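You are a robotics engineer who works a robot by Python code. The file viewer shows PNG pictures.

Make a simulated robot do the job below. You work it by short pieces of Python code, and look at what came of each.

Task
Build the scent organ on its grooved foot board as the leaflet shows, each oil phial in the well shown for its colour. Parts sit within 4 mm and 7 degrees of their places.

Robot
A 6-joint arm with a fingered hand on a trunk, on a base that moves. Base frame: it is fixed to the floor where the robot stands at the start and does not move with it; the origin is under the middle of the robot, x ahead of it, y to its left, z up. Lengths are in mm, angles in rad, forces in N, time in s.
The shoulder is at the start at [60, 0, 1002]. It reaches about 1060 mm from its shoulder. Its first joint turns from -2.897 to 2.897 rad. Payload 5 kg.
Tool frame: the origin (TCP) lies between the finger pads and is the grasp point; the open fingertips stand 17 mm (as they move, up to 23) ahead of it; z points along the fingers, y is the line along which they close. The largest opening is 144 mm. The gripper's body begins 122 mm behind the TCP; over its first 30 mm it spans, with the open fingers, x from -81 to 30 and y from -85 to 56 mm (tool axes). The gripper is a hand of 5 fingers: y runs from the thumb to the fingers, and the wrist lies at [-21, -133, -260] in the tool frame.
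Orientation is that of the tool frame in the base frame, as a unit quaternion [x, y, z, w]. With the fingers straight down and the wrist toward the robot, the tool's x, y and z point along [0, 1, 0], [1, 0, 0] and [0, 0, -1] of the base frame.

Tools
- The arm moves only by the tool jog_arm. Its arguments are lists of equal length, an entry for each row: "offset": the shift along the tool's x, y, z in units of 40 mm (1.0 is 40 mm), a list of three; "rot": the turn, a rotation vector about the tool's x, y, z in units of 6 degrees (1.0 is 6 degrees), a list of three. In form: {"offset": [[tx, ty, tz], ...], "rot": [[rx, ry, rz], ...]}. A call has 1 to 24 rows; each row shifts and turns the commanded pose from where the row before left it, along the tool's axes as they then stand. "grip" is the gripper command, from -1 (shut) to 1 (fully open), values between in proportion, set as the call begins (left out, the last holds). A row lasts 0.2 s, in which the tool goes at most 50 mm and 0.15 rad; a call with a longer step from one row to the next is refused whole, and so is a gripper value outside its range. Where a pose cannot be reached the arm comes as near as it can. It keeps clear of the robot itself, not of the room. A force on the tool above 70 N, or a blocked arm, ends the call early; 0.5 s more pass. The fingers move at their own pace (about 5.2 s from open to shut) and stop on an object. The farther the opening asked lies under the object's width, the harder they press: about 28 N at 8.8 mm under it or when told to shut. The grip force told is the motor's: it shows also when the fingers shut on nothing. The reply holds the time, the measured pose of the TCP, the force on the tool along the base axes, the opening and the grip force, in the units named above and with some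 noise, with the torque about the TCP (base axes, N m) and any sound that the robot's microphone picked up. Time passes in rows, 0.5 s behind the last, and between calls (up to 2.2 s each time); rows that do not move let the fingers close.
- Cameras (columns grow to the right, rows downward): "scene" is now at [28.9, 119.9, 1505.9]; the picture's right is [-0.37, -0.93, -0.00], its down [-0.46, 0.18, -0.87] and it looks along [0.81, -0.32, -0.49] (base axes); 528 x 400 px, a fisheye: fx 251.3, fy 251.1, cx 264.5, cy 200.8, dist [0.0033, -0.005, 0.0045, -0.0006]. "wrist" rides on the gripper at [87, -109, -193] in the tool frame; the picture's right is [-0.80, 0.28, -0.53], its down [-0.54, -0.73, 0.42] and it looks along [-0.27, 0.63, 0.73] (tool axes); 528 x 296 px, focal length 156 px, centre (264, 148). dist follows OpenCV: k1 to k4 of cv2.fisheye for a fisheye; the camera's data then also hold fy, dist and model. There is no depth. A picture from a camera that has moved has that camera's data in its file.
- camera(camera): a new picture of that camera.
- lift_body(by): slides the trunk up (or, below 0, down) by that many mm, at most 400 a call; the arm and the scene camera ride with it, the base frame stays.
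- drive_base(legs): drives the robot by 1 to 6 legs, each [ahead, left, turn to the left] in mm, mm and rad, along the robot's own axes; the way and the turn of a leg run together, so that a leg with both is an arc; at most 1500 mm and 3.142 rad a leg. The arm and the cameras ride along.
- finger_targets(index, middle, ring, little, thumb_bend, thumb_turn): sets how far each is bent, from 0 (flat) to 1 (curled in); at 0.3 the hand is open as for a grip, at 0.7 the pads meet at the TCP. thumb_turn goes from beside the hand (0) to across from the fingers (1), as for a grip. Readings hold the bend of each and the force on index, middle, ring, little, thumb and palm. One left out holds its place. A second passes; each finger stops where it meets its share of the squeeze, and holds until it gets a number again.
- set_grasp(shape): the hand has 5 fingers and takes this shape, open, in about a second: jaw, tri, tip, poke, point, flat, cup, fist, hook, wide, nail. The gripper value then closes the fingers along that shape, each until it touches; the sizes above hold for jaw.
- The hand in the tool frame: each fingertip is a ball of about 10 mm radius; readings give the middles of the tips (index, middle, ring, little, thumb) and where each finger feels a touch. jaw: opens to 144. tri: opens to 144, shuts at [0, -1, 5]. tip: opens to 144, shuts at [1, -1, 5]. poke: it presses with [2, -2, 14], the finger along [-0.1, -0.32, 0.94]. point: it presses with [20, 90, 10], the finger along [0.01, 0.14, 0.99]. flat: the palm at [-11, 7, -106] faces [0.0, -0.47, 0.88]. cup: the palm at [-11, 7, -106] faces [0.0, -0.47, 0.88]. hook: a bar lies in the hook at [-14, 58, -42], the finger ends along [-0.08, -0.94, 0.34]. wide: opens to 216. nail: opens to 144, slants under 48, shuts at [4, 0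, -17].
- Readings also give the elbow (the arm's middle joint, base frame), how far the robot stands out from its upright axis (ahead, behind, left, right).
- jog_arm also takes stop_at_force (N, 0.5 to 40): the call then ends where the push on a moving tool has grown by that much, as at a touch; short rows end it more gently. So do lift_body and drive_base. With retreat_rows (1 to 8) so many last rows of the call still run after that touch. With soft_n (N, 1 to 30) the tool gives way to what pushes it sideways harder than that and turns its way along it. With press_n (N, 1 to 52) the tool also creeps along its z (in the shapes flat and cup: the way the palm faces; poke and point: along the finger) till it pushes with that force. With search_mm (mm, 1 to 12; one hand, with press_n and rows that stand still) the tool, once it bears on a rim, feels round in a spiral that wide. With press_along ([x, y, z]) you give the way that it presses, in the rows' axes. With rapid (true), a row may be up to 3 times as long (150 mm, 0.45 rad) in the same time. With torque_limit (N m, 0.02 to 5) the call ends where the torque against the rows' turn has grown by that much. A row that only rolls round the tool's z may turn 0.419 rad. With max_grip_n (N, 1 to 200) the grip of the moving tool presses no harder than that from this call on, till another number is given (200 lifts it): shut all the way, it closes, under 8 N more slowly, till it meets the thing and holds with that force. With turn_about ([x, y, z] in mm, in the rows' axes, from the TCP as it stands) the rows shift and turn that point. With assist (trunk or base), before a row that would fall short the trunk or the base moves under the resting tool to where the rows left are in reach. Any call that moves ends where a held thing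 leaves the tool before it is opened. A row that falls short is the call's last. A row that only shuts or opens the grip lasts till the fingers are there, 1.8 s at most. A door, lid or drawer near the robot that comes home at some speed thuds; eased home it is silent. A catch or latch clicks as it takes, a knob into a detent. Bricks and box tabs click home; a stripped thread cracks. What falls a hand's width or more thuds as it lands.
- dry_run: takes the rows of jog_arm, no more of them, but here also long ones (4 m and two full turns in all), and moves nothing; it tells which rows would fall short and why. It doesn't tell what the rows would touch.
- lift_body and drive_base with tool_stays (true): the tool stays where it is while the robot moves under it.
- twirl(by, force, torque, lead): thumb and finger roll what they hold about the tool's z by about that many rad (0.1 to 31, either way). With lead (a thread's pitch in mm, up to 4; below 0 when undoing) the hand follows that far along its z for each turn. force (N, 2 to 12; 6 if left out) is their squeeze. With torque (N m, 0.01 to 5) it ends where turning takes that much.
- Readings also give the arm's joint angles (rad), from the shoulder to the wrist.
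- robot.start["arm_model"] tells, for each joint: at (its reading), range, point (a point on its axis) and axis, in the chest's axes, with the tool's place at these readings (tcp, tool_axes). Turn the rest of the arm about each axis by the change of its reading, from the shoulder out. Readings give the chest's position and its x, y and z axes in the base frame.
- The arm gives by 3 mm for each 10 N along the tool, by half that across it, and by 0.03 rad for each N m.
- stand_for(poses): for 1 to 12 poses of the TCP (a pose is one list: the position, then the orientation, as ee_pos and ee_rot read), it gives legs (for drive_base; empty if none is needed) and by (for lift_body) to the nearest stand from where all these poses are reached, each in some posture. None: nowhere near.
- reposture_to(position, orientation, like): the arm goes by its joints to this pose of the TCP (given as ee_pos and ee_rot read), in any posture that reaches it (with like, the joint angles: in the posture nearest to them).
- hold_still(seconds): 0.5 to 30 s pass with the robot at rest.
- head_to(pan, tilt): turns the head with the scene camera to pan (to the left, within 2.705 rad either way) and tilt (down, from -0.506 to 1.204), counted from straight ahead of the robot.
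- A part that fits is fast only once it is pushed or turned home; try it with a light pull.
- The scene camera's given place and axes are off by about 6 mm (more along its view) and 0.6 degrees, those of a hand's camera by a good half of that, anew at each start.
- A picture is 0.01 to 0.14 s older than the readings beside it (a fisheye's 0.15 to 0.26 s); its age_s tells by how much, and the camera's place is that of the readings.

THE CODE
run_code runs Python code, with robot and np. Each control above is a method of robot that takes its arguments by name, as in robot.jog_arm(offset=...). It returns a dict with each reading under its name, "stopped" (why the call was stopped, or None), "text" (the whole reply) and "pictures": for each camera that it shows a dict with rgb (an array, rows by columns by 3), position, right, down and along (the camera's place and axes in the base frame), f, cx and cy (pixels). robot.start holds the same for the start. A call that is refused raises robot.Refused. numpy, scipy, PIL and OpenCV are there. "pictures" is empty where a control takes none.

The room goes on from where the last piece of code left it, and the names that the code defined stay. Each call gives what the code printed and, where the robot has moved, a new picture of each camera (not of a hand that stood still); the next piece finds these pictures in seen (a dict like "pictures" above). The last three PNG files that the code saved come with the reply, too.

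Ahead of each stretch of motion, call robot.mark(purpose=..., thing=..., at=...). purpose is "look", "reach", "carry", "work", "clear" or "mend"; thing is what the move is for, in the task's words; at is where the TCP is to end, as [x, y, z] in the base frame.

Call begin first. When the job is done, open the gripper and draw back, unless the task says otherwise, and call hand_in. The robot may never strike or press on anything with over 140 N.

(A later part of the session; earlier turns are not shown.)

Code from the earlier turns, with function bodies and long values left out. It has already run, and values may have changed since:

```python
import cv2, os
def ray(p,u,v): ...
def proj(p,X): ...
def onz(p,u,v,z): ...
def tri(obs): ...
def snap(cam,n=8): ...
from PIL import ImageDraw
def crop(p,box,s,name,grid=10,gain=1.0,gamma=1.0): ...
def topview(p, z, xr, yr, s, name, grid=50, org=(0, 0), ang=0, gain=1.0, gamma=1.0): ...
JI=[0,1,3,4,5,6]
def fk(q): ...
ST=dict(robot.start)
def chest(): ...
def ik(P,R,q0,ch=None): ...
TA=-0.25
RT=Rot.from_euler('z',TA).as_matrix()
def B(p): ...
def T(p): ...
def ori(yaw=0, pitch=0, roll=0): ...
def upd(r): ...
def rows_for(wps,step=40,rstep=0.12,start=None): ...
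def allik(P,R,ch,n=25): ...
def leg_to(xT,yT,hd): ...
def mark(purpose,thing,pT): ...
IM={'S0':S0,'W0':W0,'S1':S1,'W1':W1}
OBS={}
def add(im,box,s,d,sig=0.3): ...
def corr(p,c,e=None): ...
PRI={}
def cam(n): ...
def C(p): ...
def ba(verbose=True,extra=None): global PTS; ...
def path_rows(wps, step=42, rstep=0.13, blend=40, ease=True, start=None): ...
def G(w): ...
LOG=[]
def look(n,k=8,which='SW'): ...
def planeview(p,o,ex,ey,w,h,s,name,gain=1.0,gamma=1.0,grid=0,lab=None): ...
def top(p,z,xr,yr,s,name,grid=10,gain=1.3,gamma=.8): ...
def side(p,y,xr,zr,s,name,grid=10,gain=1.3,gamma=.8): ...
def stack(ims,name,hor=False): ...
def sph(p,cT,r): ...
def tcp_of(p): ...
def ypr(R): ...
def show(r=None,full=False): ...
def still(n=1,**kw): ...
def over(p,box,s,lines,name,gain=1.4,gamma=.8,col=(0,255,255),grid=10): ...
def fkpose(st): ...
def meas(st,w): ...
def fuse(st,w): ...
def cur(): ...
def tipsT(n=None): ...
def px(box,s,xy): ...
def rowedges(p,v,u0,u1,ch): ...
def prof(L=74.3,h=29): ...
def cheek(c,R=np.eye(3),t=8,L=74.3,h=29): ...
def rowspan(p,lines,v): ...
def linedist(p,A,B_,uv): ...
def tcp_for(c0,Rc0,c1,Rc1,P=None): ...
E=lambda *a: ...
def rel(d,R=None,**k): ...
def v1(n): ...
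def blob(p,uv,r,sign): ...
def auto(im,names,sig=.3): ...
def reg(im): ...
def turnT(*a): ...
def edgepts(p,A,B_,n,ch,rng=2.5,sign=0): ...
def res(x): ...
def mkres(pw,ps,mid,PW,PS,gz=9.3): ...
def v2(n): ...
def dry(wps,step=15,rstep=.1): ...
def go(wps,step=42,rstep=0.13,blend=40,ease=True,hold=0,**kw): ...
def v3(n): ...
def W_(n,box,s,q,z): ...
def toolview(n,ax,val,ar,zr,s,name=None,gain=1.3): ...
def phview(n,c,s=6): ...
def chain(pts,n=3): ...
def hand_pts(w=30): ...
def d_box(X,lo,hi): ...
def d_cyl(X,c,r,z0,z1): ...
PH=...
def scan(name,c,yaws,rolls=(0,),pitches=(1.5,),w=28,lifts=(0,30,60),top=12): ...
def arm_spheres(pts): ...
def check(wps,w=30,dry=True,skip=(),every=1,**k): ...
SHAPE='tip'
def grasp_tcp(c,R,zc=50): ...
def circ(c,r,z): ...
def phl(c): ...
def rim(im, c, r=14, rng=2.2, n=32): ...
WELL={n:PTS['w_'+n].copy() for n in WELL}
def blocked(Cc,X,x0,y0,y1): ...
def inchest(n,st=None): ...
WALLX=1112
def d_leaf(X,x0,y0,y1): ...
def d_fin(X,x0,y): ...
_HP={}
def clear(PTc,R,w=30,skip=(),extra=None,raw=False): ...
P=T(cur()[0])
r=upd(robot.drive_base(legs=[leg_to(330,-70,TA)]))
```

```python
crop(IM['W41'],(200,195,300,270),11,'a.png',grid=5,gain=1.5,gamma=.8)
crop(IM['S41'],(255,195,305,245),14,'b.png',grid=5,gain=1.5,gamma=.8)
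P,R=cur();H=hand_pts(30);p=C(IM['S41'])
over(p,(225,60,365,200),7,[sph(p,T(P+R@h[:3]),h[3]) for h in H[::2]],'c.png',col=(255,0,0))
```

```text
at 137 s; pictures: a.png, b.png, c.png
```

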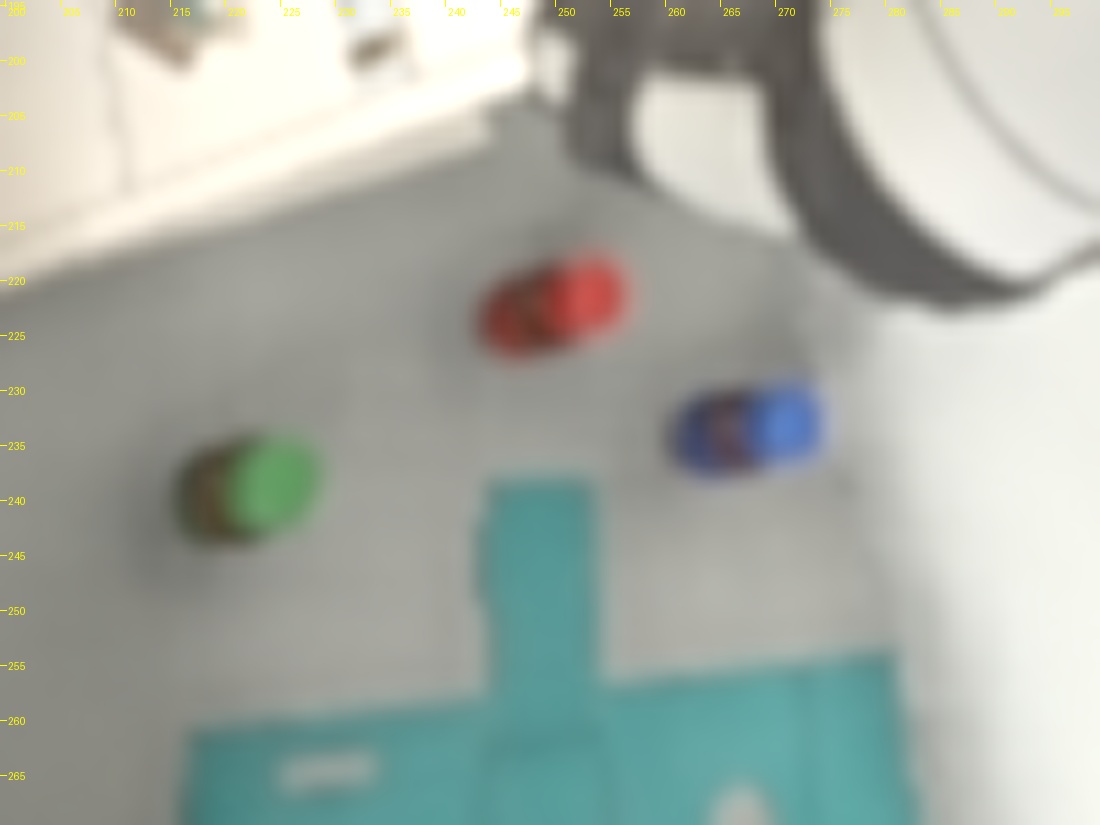

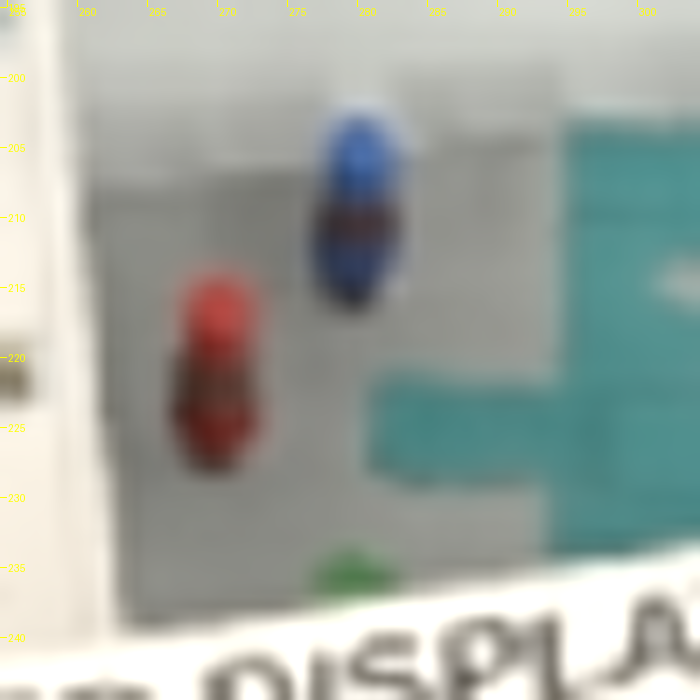

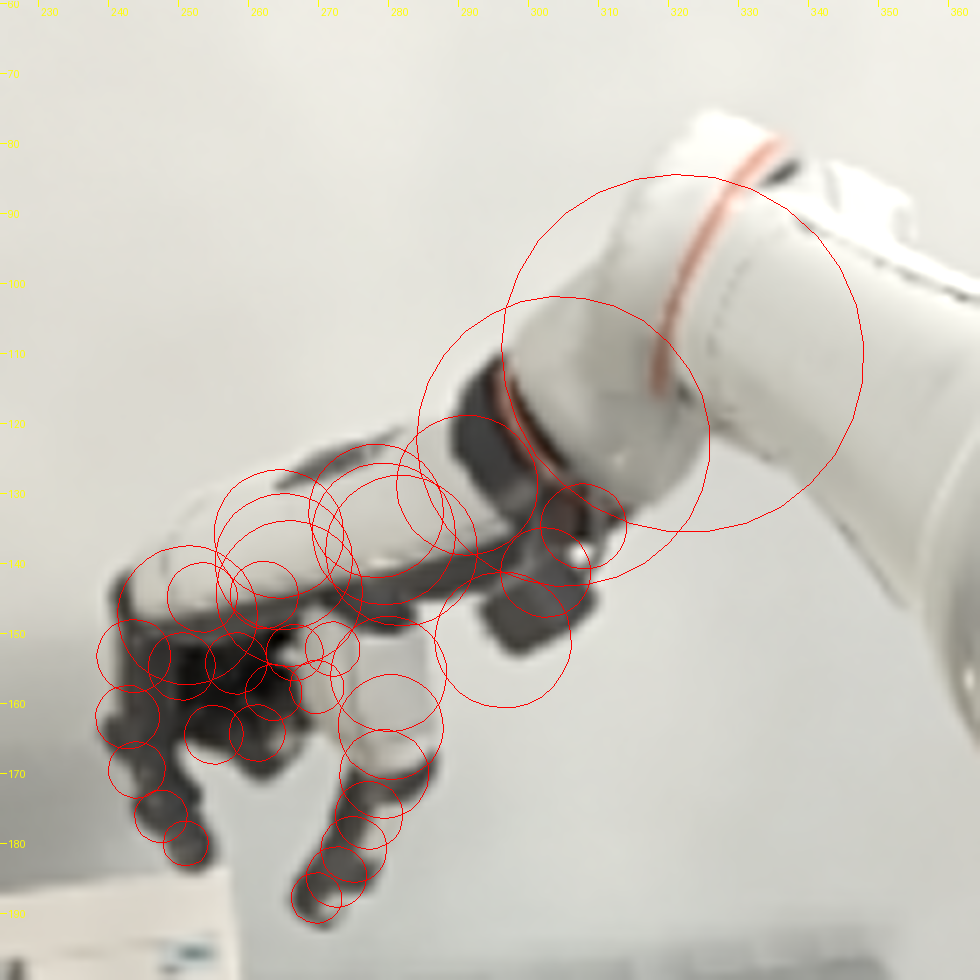

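```python
add('W41',(200,195),11,dict(red=(599,292,.4),green=(285,481,.4),blue=(795,422,.4)))
add('S41',(255,195),14,dict(red=(221,300,.4),green=(354,580,.8),blue=(361,138,.4)))
OBS[('S1','blue')]=(343,150.6,.6)
for im,ns in(('W41',['green','red','purple','pink','yellow','blue']),('S41',['green','purple','pink','yellow','blue']),('W40',['green','red','purple','pink','yellow','blue'])):
    for n in ns:
        uv,c,rr,e=rim(im,WELL[n],rng=1.6);print(im,n,(c-WELL[n]).round(1),round(rr,1),round(e,2)); OBS[(im,'w_'+n)]=(*uv,.25)
for n,c in(('red',(985,-85,882)),('green',(880,-110,882)),('blue',(1058,-126,882))): PRI[n]=(np.array(c,float),np.array([200,200,1.]))
ba(False)
for n in('red','green','blue','pink','purple'): print(n,PTS[n]); PH[n]=(PTS[n][0],PTS[n][1],823.5)
WELL={n:PTS['w_'+n].copy() for n in WELL};print(WELL)
def scan2(name,c,yaws,rolls,pitches=(3,),w=32,lifts=(0,30,60),top=6,ch=None):
    out=[]
    for y in yaws:
        for ro in rolls:
            for pi in pitches:
                R=ori(y,pi,ro); cs=[clear(grasp_tcp(c,R)+[0,0,dz],R,w,(name,)) for dz in lifts]
                d={k:min(x[k] for x in cs) for k in cs[0]}; out.append((min(d.values()),y,pi,ro))
    out.sort(key=lambda o:-(min(o[0],25)-.3*abs(o[3])-.6*abs(o[2]-3))); k=0
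    for o in out:
        R=ori(*o[1:]);P=grasp_tcp(c,R); q,e,pts=ik(B(P),R,[0,.4,0,1.4,.2 if o[1]>0 else -1,1,-o[1]/40],ch)
        if e<1:
            print(name,o,q[JI].round(2),T(pts[3]).round(),{a:b for a,b in clear(P,R,w,(name,),arm_spheres(pts)).items() if b<40}); k+=1
            if k>=top: break
for n in('red','green','blue'): scan2(n,PH[n],range(-30,121,10),range(-30,16,5),(3,9))
```

```text
W41 green [ 1.1 -2.5  0. ] 12.6 0.32
W41 red [ 0.9 -1.9  0. ] 12.9 0.41
W41 purple [ 1.2 -2.4  0. ] 12.7 0.27
W41 pink [ 1.1 -1.9  0. ] 12.9 0.28
W41 yellow [ 0.8 -3.   0. ] 13.0 0.21
W41 blue [ 0.8 -2.2  0. ] 12.8 0.35
S41 green [-2.5  1.9  0. ] 14.1 0.25
S41 purple [-2.1  1.7  0. ] 13.7 0.36
S41 pink [-2.2  1.9  0. ] 13.7 0.27
S41 yellow [-2.4  1.5  0. ] 13.4 0.39
S41 blue [-2.3  1.9  0. ] 13.9 0.24
W40 green [1.  0.5 0. ] 13.6 0.14
W40 red [1.4 0.5 0. ] 14.0 0.12
W40 purple [1.4 0.5 0. ] 13.4 0.11
W40 pink [1.7 0.3 0. ] 13.5 0.12
W40 yellow [1.3 0.5 0. ] 12.9 0.11
W40 blue [1.2 0.5 0. ] 12.9 0.1
cost 117.59812974397107 n 465
{'S': array([ 1.847,  1.329,  1.065, -0.014,  0.004,  0.001]), 'W': array([ 1.16 ,  0.946, -1.109,  0.001, -0.001,  0.003])} [1.612 1.926 1.401 0.002 0.002 0.001 1.022 0.867 1.281 0.002 0.001 0.001]
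red [1006.107  -80.768  882.134]
green [901.835 -95.225 882.034]
blue [1060.853 -134.818  881.939]
pink [931.212 598.93  881.411]
purple [928.326 465.666 883.588]
{'green': array([613.604, 347.681, 879.642]), 'red': array([613.234, 303.93 , 879.3  ]), 'white': array([613.129, 260.057, 879.202]), 'purple': array([663.208, 334.289, 909.682]), 'pink': array([663.007, 274.474, 909.471]), 'yellow': array([713.808, 333.935, 940.103]), 'blue': array([714.14 , 274.271, 939.702])}
red (30, 10, 3, 0) [ 0.14  0.46  2.01  1.51  0.23 -1.86] [ 581.  -90. 1427.] {'scent': 38, 'table': 39, 'ph': 38}
red (32, 20, 3, 0) [ 0.19  0.48  1.96  1.28  0.39 -1.88] [ 588. -100. 1421.] {'back': 38, 'table': 39, 'ph': 38}
red (32, 30, 3, 0) [ 0.22  0.52  1.9   1.1   0.55 -1.95] [ 597. -109. 1414.] {'back': 32, 'table': 39, 'ph': 39}
red (27, 40, 3, 0) [ 0.25  0.57  1.82  0.95  0.71 -2.04] [ 608. -118. 1404.] {'back': 27, 'table': 39}
red (24, 0, 3, 0) [ 0.09  0.44  2.04 -0.99 -0.07  0.97] [ 577.  -80. 1430.] {'scent': 28, 'table': 39, 'ph': 39}
red (26, -10, 3, 5) [ 0.08  0.43  2.06 -0.09 -0.06  0.25] [ 575.  -78. 1431.] {'scent': 33, 'table': 39, 'ph': 31}
green (25, 50, 3, 15) [ 0.4   0.58  1.85  0.63  1.15 -2.15] [ 601. -151. 1401.] {'card': 32, 'scent': 37, 'table': 39}
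green (21, 40, 3, 15) [ 0.41  0.52  1.95  0.79  1.01 -2.09] [ 585. -146. 1414.] {'card': 21, 'table': 39}
green (17, 50, 3, 10) [ 0.39  0.52  1.92  0.71  1.05 -2.2 ] [ 588. -142. 1413.] {'card': 17, 'scent': 30, 'table': 39}
green (18, 60, 3, 15) [ 0.38  0.64  1.74  0.49  1.28 -2.23] [ 617. -153. 1387.] {'scent': 30, 'table': 39, 'ph': 38}
green (20, 60, 9, 15) [ 0.43  0.66  1.75  0.56  1.35 -2.37] [ 619. -165. 1381.] {'card': 36, 'scent': 35, 'table': 36}
green (14, 60, 3, 10) [ 0.38  0.58  1.83  0.56  1.18 -2.28] [ 603. -146. 1401.] {'card': 29, 'scent': 23, 'table': 39}
blue (11, 30, 9, -25) [ 0.17  0.53  1.99 -0.51 -0.38 -0.03] [ 602.  -98. 1411.] {'back': 11, 'table': 37}
blue (11, 50, 9, -25) [ 0.29  0.58  1.9   1.59  0.63 -2.99] [ 611. -128. 1400.] {'back': 11, 'table': 37}
blue (12, 30, 9, -30) [ 0.13  0.53  2.03 -0.18 -0.43 -0.36] [ 603.  -90. 1412.] {'scent': 32, 'back': 12, 'table': 37}
blue (6, 80, 3, -25) [ 0.35  0.72  1.61  0.83  1.03 -2.92] [ 638. -153. 1368.] {'back': 6, 'table': 39, 'ph': 29}
blue (9, 60, 9, -25) [ 0.34  0.63  1.82  1.31  0.79 -2.96] [ 619. -142. 1389.] {'back': 9, 'table': 37}
blue (5, 50, 3, -25) [ 0.25  0.57  1.87  1.44  0.51 -2.78] [ 610. -117. 1403.] {'back': 5, 'table': 39}
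at 137 s; pictures: none, as the robot has not moved
```

```python
Rr=ori(35,3,0); Pr=grasp_tcp(PH['red'],Rr)
wp=[((990,-112,1140),ori(42,3)),(Pr+[0,-12,120],Rr),(Pr+[0,0,32],Rr)]
check(wp,w=34,skip=('red',),blend=50)
```

```text
[ 875.  -30. 1175.] [ 0.23 -0.09  1.89  0.34  1.29 -1.7 ] 0.0 elb [ 398.  -66. 1482.] wr [ 796. -156. 1427.]
[ 906.  -52. 1165.] [ 0.26 -0.    1.82  0.36  1.26 -1.7 ] 0.0 elb [ 429.  -74. 1480.] wr [ 823. -176. 1418.]
[ 938.  -75. 1156.] [ 0.29  0.09  1.74  0.36  1.24 -1.69] 0.0 elb [ 459.  -84. 1475.] wr [ 850. -195. 1408.]
[ 967.  -95. 1144.] [ 0.31  0.17  1.67  0.37  1.22 -1.68] 0.0 elb [ 487.  -93. 1468.] wr [ 875. -212. 1397.]
[ 987. -106. 1122.] [ 0.31  0.23  1.65  0.4   1.16 -1.66] 0.0 elb [ 506. -100. 1462.] wr [ 891. -219. 1375.]
[ 996. -105. 1087.] [ 0.3   0.27  1.69  0.46  1.05 -1.65] 0.0 elb [ 518. -102. 1457.] wr [ 896. -215. 1340.] back 38
[1001. -100. 1048.] [ 0.28  0.3   1.74  0.55  0.94 -1.66] 0.0 elb [ 528. -103. 1453.] wr [ 897. -206. 1301.] back 34
[1005.  -94. 1009.] [ 0.27  0.34  1.79  0.64  0.83 -1.68] 0.0 elb [ 541. -104. 1447.] wr [ 898. -197. 1262.] back 31
[1007.  -89.  969.] [ 0.25  0.39  1.83  0.74  0.75 -1.74] 0.0 elb [ 558. -106. 1438.] wr [ 899. -191. 1222.] scent 37 back 29
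[1007.  -84.  930.] [ 0.24  0.45  1.85  0.86  0.69 -1.84] 0.0 elb [ 576. -108. 1428.] wr [ 899. -185. 1183.] scent 41 back 29
[1007.  -81.  910.] [ 0.24  0.48  1.86  0.92  0.66 -1.89] 0.0 elb [ 586. -110. 1421.] wr [ 899. -183. 1163.] scent 43 back 29
11 every row is in reach
at 137 s; pictures: scene, wrist
```

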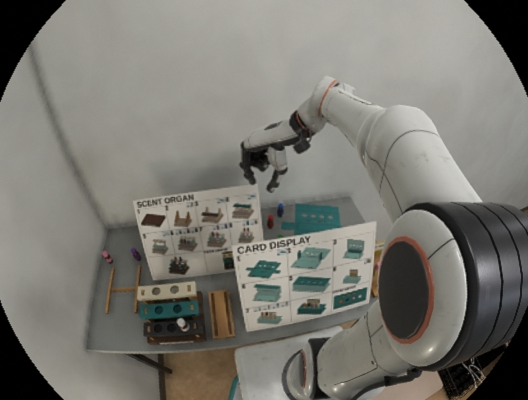

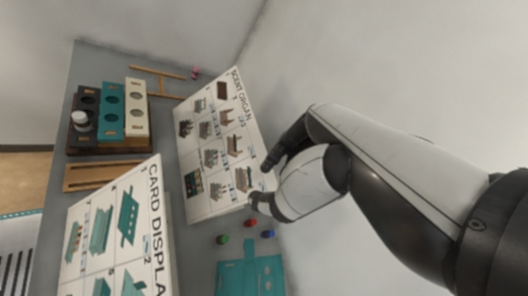

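```python
mark('reach','red oil phial',Pr)
r=go(wp,blend=50,grip=G(34))
look(42,12)
over(C(IM['W42']),(150,140,330,296),6,phl(PH['red'])+phl(PH['green'])+phl(PH['blue']),'a.png',col=(0,255,255))
over(C(IM['S42']),(240,180,310,250),10,phl(PH['red']),'b.png')
```

```text
t 139.5 stop  T [1007.8  -80.5  910.3] ypr [35.2  3.1  0.1] (ee [1007.8  -80.2  910.5] ) F [-0.8 -0.2  0.9] tq [0.01 0.02 0.03] w 31.3 g 0.1 ff [0.0, 0.0, 0.1, 0.0, 0.1, 0.1]
at 140 s; pictures: scene, wrist, a.png, b.png
```

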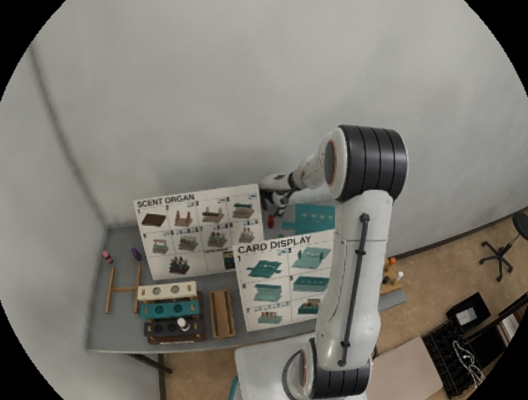

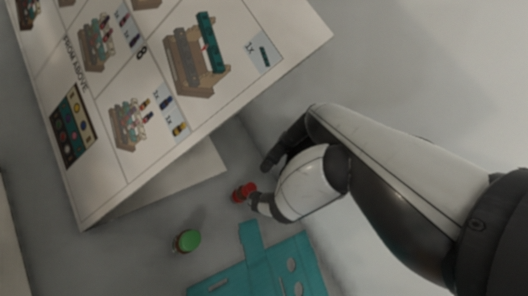

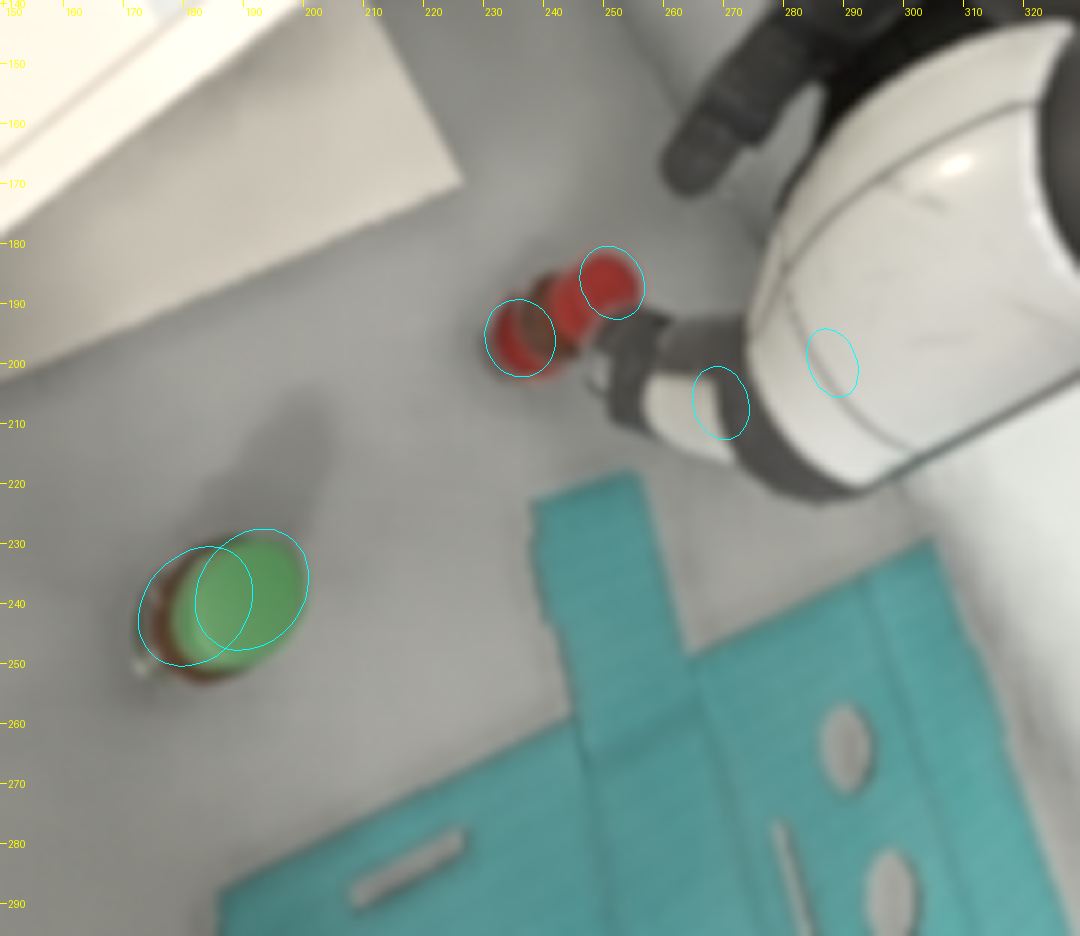

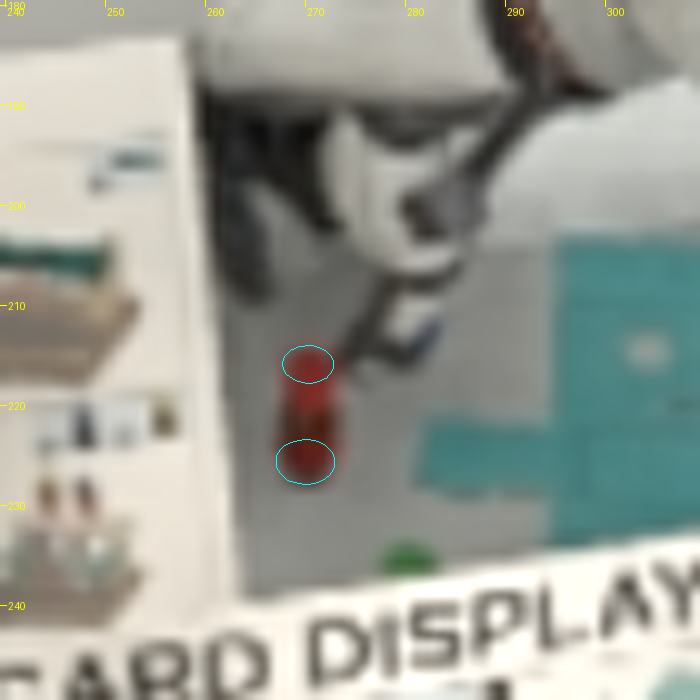

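```python
PH['red']=(*W_('W42',(150,140),6,(610,287),882.3)[:2],823.5);PH['green']=(*W_('W42',(150,140),6,(250,596),882.3)[:2],823.5);print(PH['red'],PH['green'])
Pr=grasp_tcp(PH['red'],Rr)
for y in(35,45):
    Rp=ori(y,3);Pp=grasp_tcp(WELL['red']-[0,0,9],Rp)
    wp=[(Pr+[0,-15,130],Rr),((960,-100,1165),Rr),((760,120,1175),Rp),((625,290,1060),Rp),(Pp+[0,0,70],Rp),(Pp,Rp)]
    check(wp,w=30,skip=('red',),every=3,blend=60)
```

```text
(np.float64(1004.7), np.float64(-81.5), 823.5) (np.float64(900.8), np.float64(-96.1), 823.5)
[1007.  -84.  931.] [ 0.25  0.45  1.85  0.86  0.7  -1.84] 0.0 elb [ 577. -109. 1428.] wr [ 900. -186. 1183.] scent 41 back 29
[ 993.  -98. 1051.] [ 0.28  0.26  1.79  0.55  0.9  -1.61] 0.0 elb [ 516.  -99. 1458.] wr [ 885. -199. 1304.] back 43
[ 952.  -87. 1153.] [ 0.28  0.06  1.77  0.37  1.09 -1.48] 0.0 elb [ 453.  -81. 1477.] wr [ 844. -189. 1406.]
[ 875.   -6. 1169.] [ 0.12 -0.2   2.01  0.32  1.01 -1.28] 0.0 elb [ 361.  -61. 1480.] wr [ 767. -108. 1422.]
[ 792.   85. 1173.] [-0.15 -0.44  2.2   0.17  0.91 -0.89] 0.0 elb [ 279.  -84. 1463.] wr [ 684.  -17. 1426.]
[ 718.  172. 1140.] [-0.55 -0.55  2.35 -0.14  0.75 -0.28] 0.0 elb [ 264. -146. 1448.] wr [ 610.   71. 1392.]
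[ 651.  257. 1082.] [-0.96 -0.47  2.44 -0.62  0.64  0.51] 0.0 elb [ 322. -170. 1459.] wr [ 543.  156. 1335.]
[615. 303. 986.] [-1.16 -0.24  2.53 -1.12  0.48  1.28] 0.0 elb [ 375. -107. 1479.] wr [ 507.  201. 1239.]
[614. 304. 925.] [-1.16 -0.07  2.57 -1.57  0.41  1.81] 1.5 elb [ 398.  -53. 1482.] wr [ 507.  204. 1179.] organ 4 ph 14
24 every row is in reach
[1007.  -84.  931.] [ 0.25  0.45  1.85  0.86  0.7  -1.84] 0.0 elb [ 577. -109. 1428.] wr [ 900. -186. 1183.] scent 41 back 29
[ 993.  -98. 1051.] [ 0.28  0.26  1.79  0.55  0.9  -1.61] 0.0 elb [ 516.  -99. 1458.] wr [ 885. -199. 1304.] back 43
[ 952.  -87. 1153.] [ 0.28  0.06  1.77  0.37  1.09 -1.48] 0.0 elb [ 453.  -81. 1476.] wr [ 844. -189. 1406.]
[ 875.   -6. 1169.] [ 0.14 -0.18  1.98  0.34  1.07 -1.39] 0.0 elb [ 370.  -62. 1481.] wr [ 774. -115. 1422.]
[ 792.   85. 1173.] [-0.1  -0.4   2.16  0.27  1.01 -1.17] 0.0 elb [ 292.  -76. 1467.] wr [ 700.  -31. 1426.]
[ 718.  172. 1140.] [-0.45 -0.52  2.33  0.12  0.8  -0.71] 0.0 elb [ 265. -129. 1452.] wr [ 630.   53. 1392.]
[ 651.  257. 1082.] [-0.87 -0.48  2.45 -0.27  0.56  0.04] 0.0 elb [ 311. -164. 1458.] wr [ 562.  139. 1335.]
[615. 303. 986.] [-1.07 -0.26  2.55 -0.89  0.3   0.95] 0.0 elb [ 368. -112. 1478.] wr [ 526.  184. 1239.]
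[614. 304. 925.] [-1.08 -0.08  2.57 -1.59  0.22  1.71] 5.6 elb [ 398.  -57. 1482.] wr [ 529.  193. 1182.] organ 6 ph 9
24 would fall short: row 23 (row 23: joint 3 at its end (1 is at the shoulder); short by 11.0 mm and 0.0 rad; the last pose is in reach with the trunk moved by -50.0 mm; with assist the robot looks for a place from which the rows are in reach)
at 140 s; pictures: scene, wrist
```

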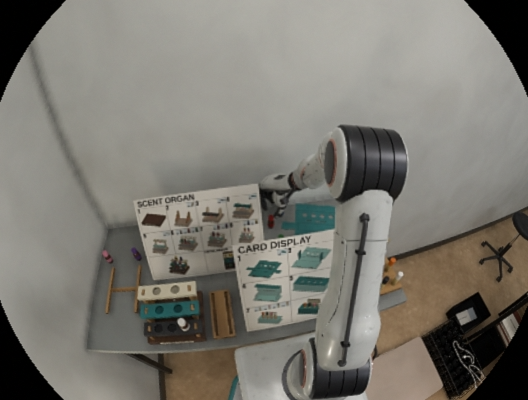

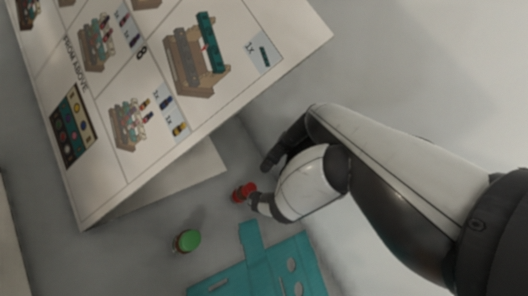

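```python
def pick(name,R,zc=51):
    global HELD
    Pt=grasp_tcp(PH[name],R,zc)
    r=go([(Pt,R)],step=5,ease=False,stop_at_force=2.5); assert not r['stopped']
    r=still(4,grip=-1,max_grip_n=8);print(r['fingertips'][0],r['fingertips'][4])
    assert 13<r['width']<24 and r['finger forces'][0]>3
    P,Rg=cur(); HELD=(T(P)-PH[name],Rg)
def held_pose(foot,dyaw=0):
    Z=E(0,0,dyaw); return np.array(foot)+Z@HELD[0],RT@Z@RT.T@HELD[1]
def wellview(n,name,dz,sb):
    look(n,12); c=WELL[name]+[0,0,dz]; L=phl(c)+[circ(c,14,WELL[name][2])]
    stack([crop(IM['W%s'%n],(215,155,285,225),9,'/tmp/t.bmp',gain=1.7,gamma=.8),over(C(IM['W%s'%n]),(215,155,285,225),9,L,None,gain=1.7)],'a.png',True)
    p=C(IM['S%s'%n]); u,v=proj(p,B(c+[0,0,20]))[0].astype(int); bx=(u-25,v-25,u+25,v+25)
    stack([crop(p,bx,11,'/tmp/t.bmp',gain=1.7,gamma=.8),over(p,bx,11,L+[circ(w,14,w[2]) for w in WELL.values()],None,gain=1.7)],'b.png',True)
Rp=ori(27,3);Pp=grasp_tcp(WELL['red']-[0,0,12],Rp)
t=dry([(Pr+[0,-15,130],Rr),((960,-100,1165),Rr),((760,120,1175),Rp),((625,290,1060),Rp),(Pp+[0,0,70],Rp),(Pp,Rp)],step=60);print(t)
assert t.startswith('every')
pick('red',Rr)
mark('carry','red oil phial into the front middle well',Pp)
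Ph,Rh=held_pose(WELL['red']+[0,0,7],-8)
r=go([(T(cur()[0])+[0,-8,130],None),((960,-100,1165),None),((760,120,1175),Rh),((625,295,1060),Rh),(Ph+[0,0,55],Rh),(Ph,Rh)],blend=60,step=45);print(r['fingertips'][0],r['fingertips'][4])
wellview(43,'red',7,None)
```

```text
every row is in reach
t 142.1 stop  T [1005.7  -82.6  879.6] ypr [34.7  3.1  0.2] (ee [1004.3  -83.5  879.6] ) F [-0.2 -0.  -0.3] tq [-0.05 -0.01 -0.01] w 36.1 g 0.1 ff [0.0, 0.1, 0.0, 0.1, 0.0, 0.1]
t 144.4 stop  T [1005.6  -82.7  879.5] ypr [34.7  3.   0.1] (ee [1004.3  -83.5  879.6] ) F [-0.  -0.   0.2] tq [-0.02  0.   -0.01] w 25.1 g 4.4 ff [1.9, 0.0, 0.0, 0.0, 1.8, 0.0]
   touch [[0.3, 18.0, 4.3], None, None, None, [-0.3, -3.1, 5.1]]
[1.8, 25.7, 4.8] [-0.5, -12.9, 3.4]
Traceback (most recent call last):
  File "code76", line 19, in <module>
    pick('red',Rr)
    ~~~~^^^^^^^^^^
  File "code76", line 7, in pick
    assert 13<r['width']<24 and r['finger forces'][0]>3
           ^^^^^^^^^^^^^^^^^^^^^^^^^^^^^^^^^^^^^^^^^^^^
AssertionError
at 144 s; pictures: scene, wrist
```

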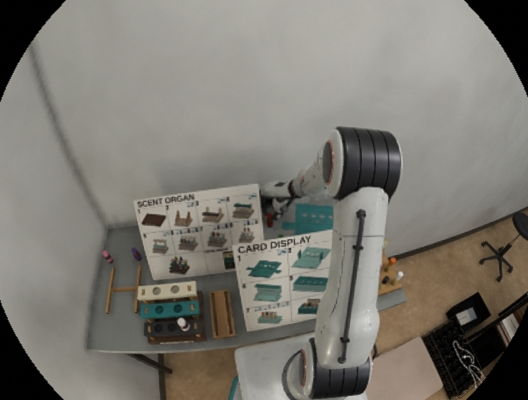

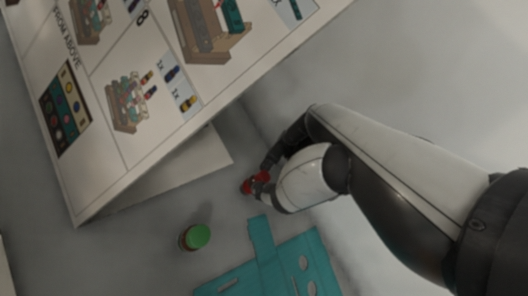

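```python
print(ST['text']);print(LOG[-1]['fingertips'],LOG[-2]['fingertips'])
look(43,12)
stack([crop(IM['W43'],(215,135,305,225),7,'/tmp/t.bmp',gain=1.9,gamma=.8),over(C(IM['W43']),(215,135,305,225),7,phl(PH['red']),None,gain=1.9)],'a.png',True)
over(C(IM['S43']),(240,180,310,250),10,phl(PH['red']),'b.png',gain=1.9)
```

```text
clock: 144.4
ee_pos: [952.4, -329.4, 879.6]
ee_rot: [0.571, 0.821, 0.023, 0.014]
force: [-0.4, -0.7, 0.8]
mean force: [-0.01, -0.03, 0.18]
wrist_torque: [-0.02, 0.01, -0.01]
width: 25.1
grip_force: 4.4
shape: tip
bend: [0.61, 0.99, 1.0, 1.0, 0.68, 1.0]
finger forces: [1.9, 0.0, 0.0, 0.0, 1.8, 0.0]
fingertips: [[1.8, 25.7, 4.8], [-12.7, -4.1, -79.9], [-34.7, -8.1, -88.8], [-52.0, -9.0, -97.6], [-0.5, -12.9, 3.4]]
touch: [[0.3, 18.0, 4.3], -, -, -, [-0.3, -3.1, 5.1]]
joint angles: [0.241, 0.534, 0.0, 1.871, 1.023, 0.63, -1.993]
elbow: [551.7, -260.3, 1410.9]
joints allow a turn about the tool's z of: [0.524, -1.396]
trunk travel left (down, up): [-536.0, 54.0]
robot x, y, heading: [301.7, -147.1, -0.242]
stands out: [745.0, 319.0, 319.0, 319.0]
chest position: [306.5, -146.1, 1125.8]
chest axes: [[0.9713, -0.2378, -0.0013], [0.2378, 0.9713, -0.0001], [0.0013, -0.0002, 1.0]]
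head pan, tilt: [-0.199, 0.752]
[[8.0, 26.0, 5.9], [-20.0, -5.2, -67.2], [-36.3, -9.8, -78.3], [-51.4, -11.9, -88.4], [0.3, -27.6, 5.2]] [[1.3, 26.8, 5.5], [-12.7, -5.7, -67.5], [-34.5, -9.3, -78.9], [-51.4, -11.9, -88.4], [0.3, -27.6, 5.2]]
at 144 s; pictures: a.png, b.png
```

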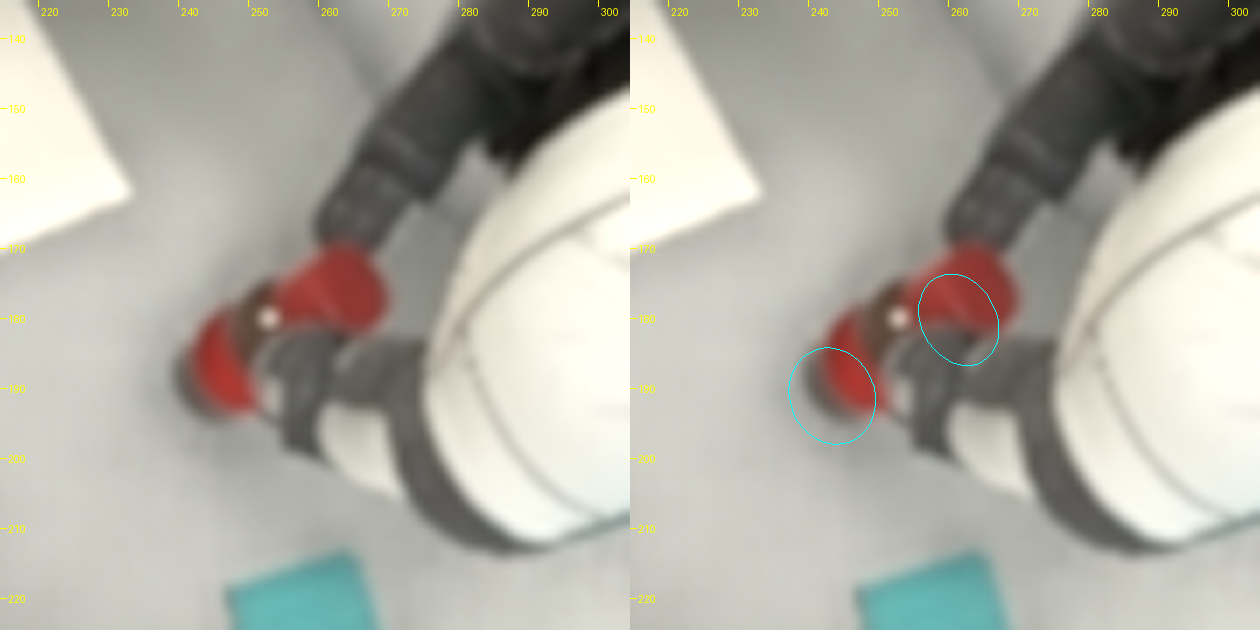

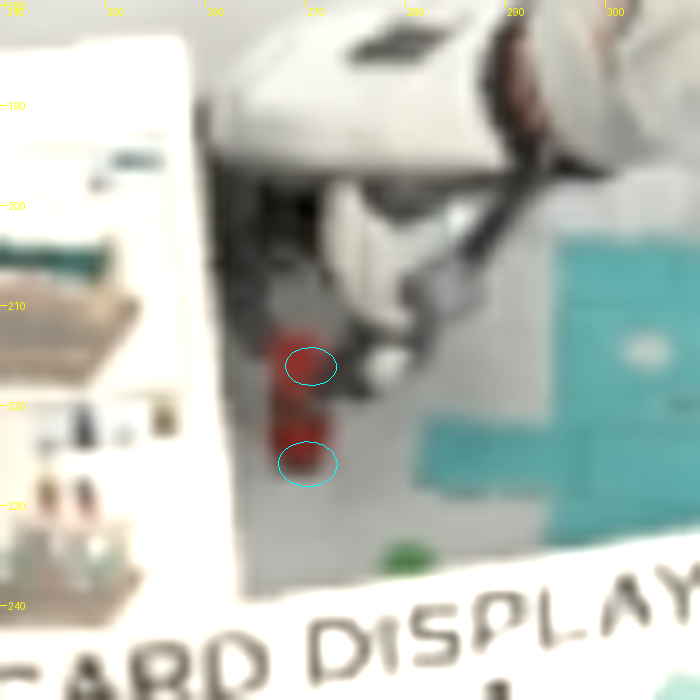

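```python
r=still(3,grip=-1,max_grip_n=9);print(r['fingertips'],r['bend'])
```

```text
t 145.5 stop  T [1005.7  -82.6  879.6] ypr [34.7  3.   0.1] (ee [1004.4  -83.5  879.6] ) F [-0.3 -0.  -0. ] tq [-0.01 -0.01 -0.02] w 22.6 g 8.0 ff [4.3, 0.1, 0.0, 0.0, 4.3, 0.1]
   touch [[0.0, 18.2, 4.4], None, None, None, [-3.1, -3.2, 4.5]]
[[1.2, 25.0, 4.5], [-12.2, -3.1, -83.1], [-35.7, -7.1, -93.3], [-52.6, -7.7, -99.8], [-1.4, -12.2, 2.9]] [0.61, 1.0, 1.0, 1.0, 0.68, 1.0]
at 146 s; pictures: scene, wrist
```

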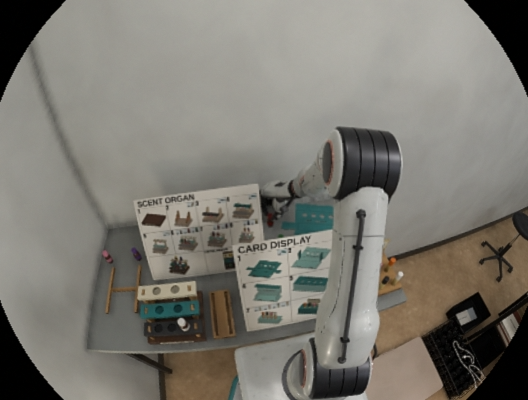

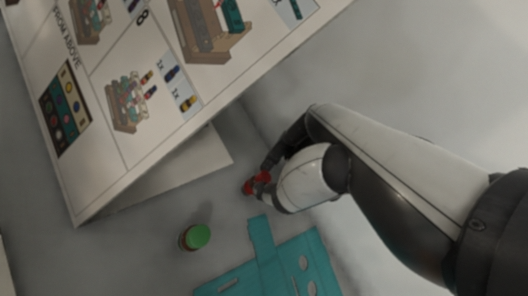

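```python
look(44,8,'W');Pg,Rg=cur()
mark('carry','red oil phial into the front middle well',Pp)
r=go([(T(Pg)+[0,-2,40],None)],step=14);print(r['fingertips'][0],r['fingertips'][4])
look(45,8,'W')
stack([crop(IM[n],(225,155,285,215),10,'/tmp/t.bmp',gain=1.9,gamma=.8,grid=5) for n in('W44','W45')],'a.png',True)
```

```text
t 146.8 stop  T [1005.3  -83.9  919.3] ypr [34.7  3.   0.2] (ee [1004.7  -83.9  919.4] ) F [ 0.3  0.9 -1.4] tq [ 0.    0.02 -0.01] w 22.2 g 9.0 ff [6.4, 0.0, 0.1, 0.0, 6.3, 0.0]
   touch [[0.1, 18.2, 4.7], None, None, None, [-3.6, -3.1, 3.9]]
[2.1, 25.1, 4.5] [-4.0, -12.0, 2.5]
at 147 s; pictures: scene, wrist, a.png
```

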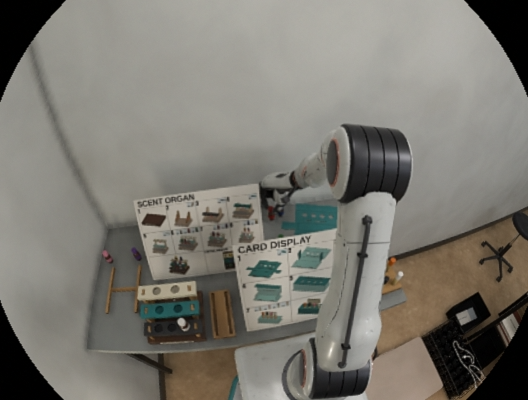

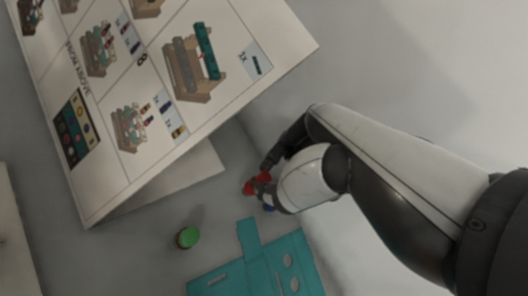

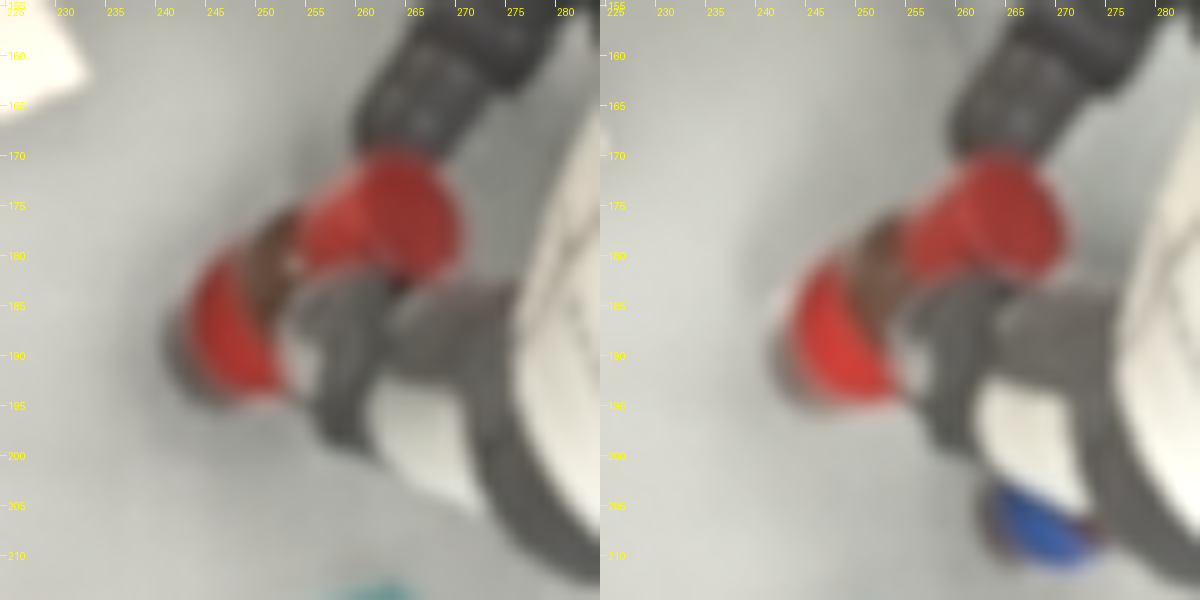

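```python
Pn,Rn=cur(); foot=W_('W45',(225,155),10,(415,220),882.3+T(Pn)[2]-T(Pg)[2])-[0,0,58.8]; HELD=(T(Pn)-foot,Rn);print(foot,HELD[0])
Ph,Rh=held_pose(WELL['red']+[0,0,7],-10)
wp=[(T(cur()[0])+[0,-8,90],None),((960,-100,1165),None),((760,120,1175),Rh),((625,295,1060),Rh),(Ph+[0,0,55],Rh),(Ph,Rh)]
t=dry(wp+[(Ph-[0,0,19],Rh)],step=60);print(t,clear(Ph-[0,0,16],Rh,30,('red',)));assert t.startswith('every')
r=go(wp,blend=60,step=42);print(r['fingertips'][0],r['fingertips'][4])
wellview(46,'red',7,None)
```

```text
[1014.5  -82.7  863.2] [-9.154 -1.203 56.096]
every row is in reach {'card': 161, 'scent': 204, 'wall': 298, 'back': 438, 'organ': 11, 'table': 88, 'ph': 26}
t 152.5 stop  T [602.6 304.9 940.7] ypr [24.6  2.8 -0.2] (ee [602.  304.9 941.9] ) F [-0.3 -0.2  0.1] tq [-0.03  0.03 -0.02] w 20.6 g 8.9 ff [6.6, 0.0, 0.0, 0.1, 6.7, 0.1]
   touch [[0.5, 17.5, 4.5], None, None, None, [-3.9, -2.3, 5.8]]
[2.1, 25.1, 4.5] [-4.0, -12.0, 2.5]
at 153 s; pictures: scene, wrist, a.png, b.png
```

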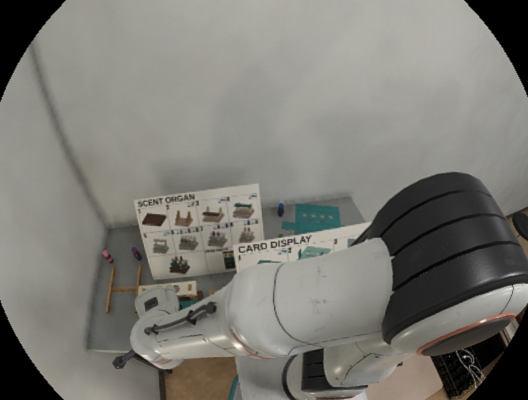

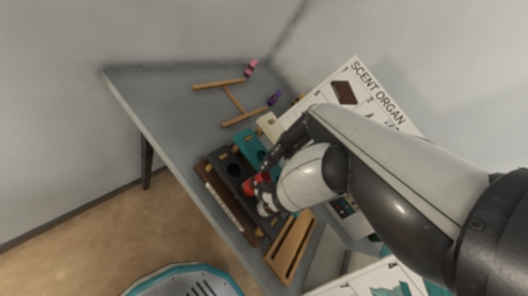

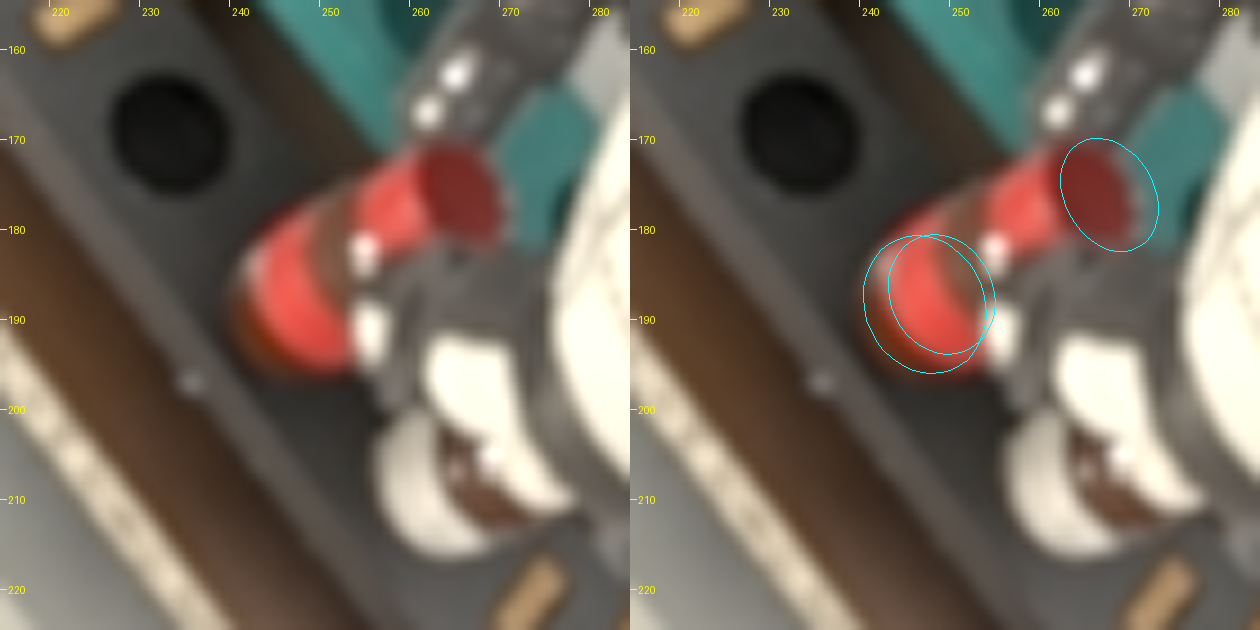

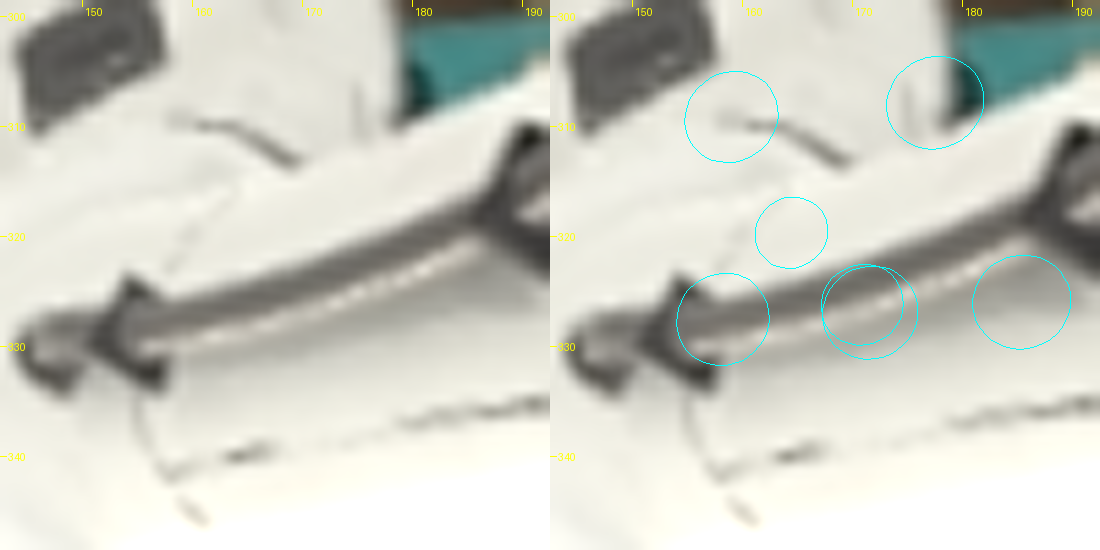

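```python
def footview(n,name,zf,refs=(),gain=1.9):
    p=C(IM['W%s'%n]); d=np.zeros(3)
    if refs:
        ds=[rim('W%s'%n,WELL[k])[1]-WELL[k] for k in refs]; d=np.mean(ds,0); print('reg',np.round(ds,1))
    p['position']=p['position']-B(d); w=WELL[name]; ims=[]
    for z,rr in((zf,12.3),(zf+10,13.2),(zf+58.8,10)):
        im=planeview(p,(w[0]+24,w[1]+24,z),(0,-1,0),(-1,0,0),48,48,10,None,gain,.8); dr=ImageDraw.Draw(im)
        for a in range(0,360,15): u,v=240+rr*10*np.cos(np.radians(a)),240+rr*10*np.sin(np.radians(a)); dr.ellipse([u-1.5,v-1.5,u+1.5,v+1.5],fill=(0,255,255))
        dr.line([235,240,245,240],fill=(0,255,255));dr.line([240,235,240,245],fill=(0,255,255)); ims.append(im)
    stack(ims,'c.png',True)
footview(46,'red',T(cur()[0])[2]-56.1,['green'])
os.replace('c.png','a.png')
footview(38,'white',941.3-54.9,['red'],gain=1.4)
```

```text
reg [[ 0.5 -1.3  0. ]]
reg [[ 0.5 -1.6  0. ]]
at 153 s; pictures: a.png, c.png
```

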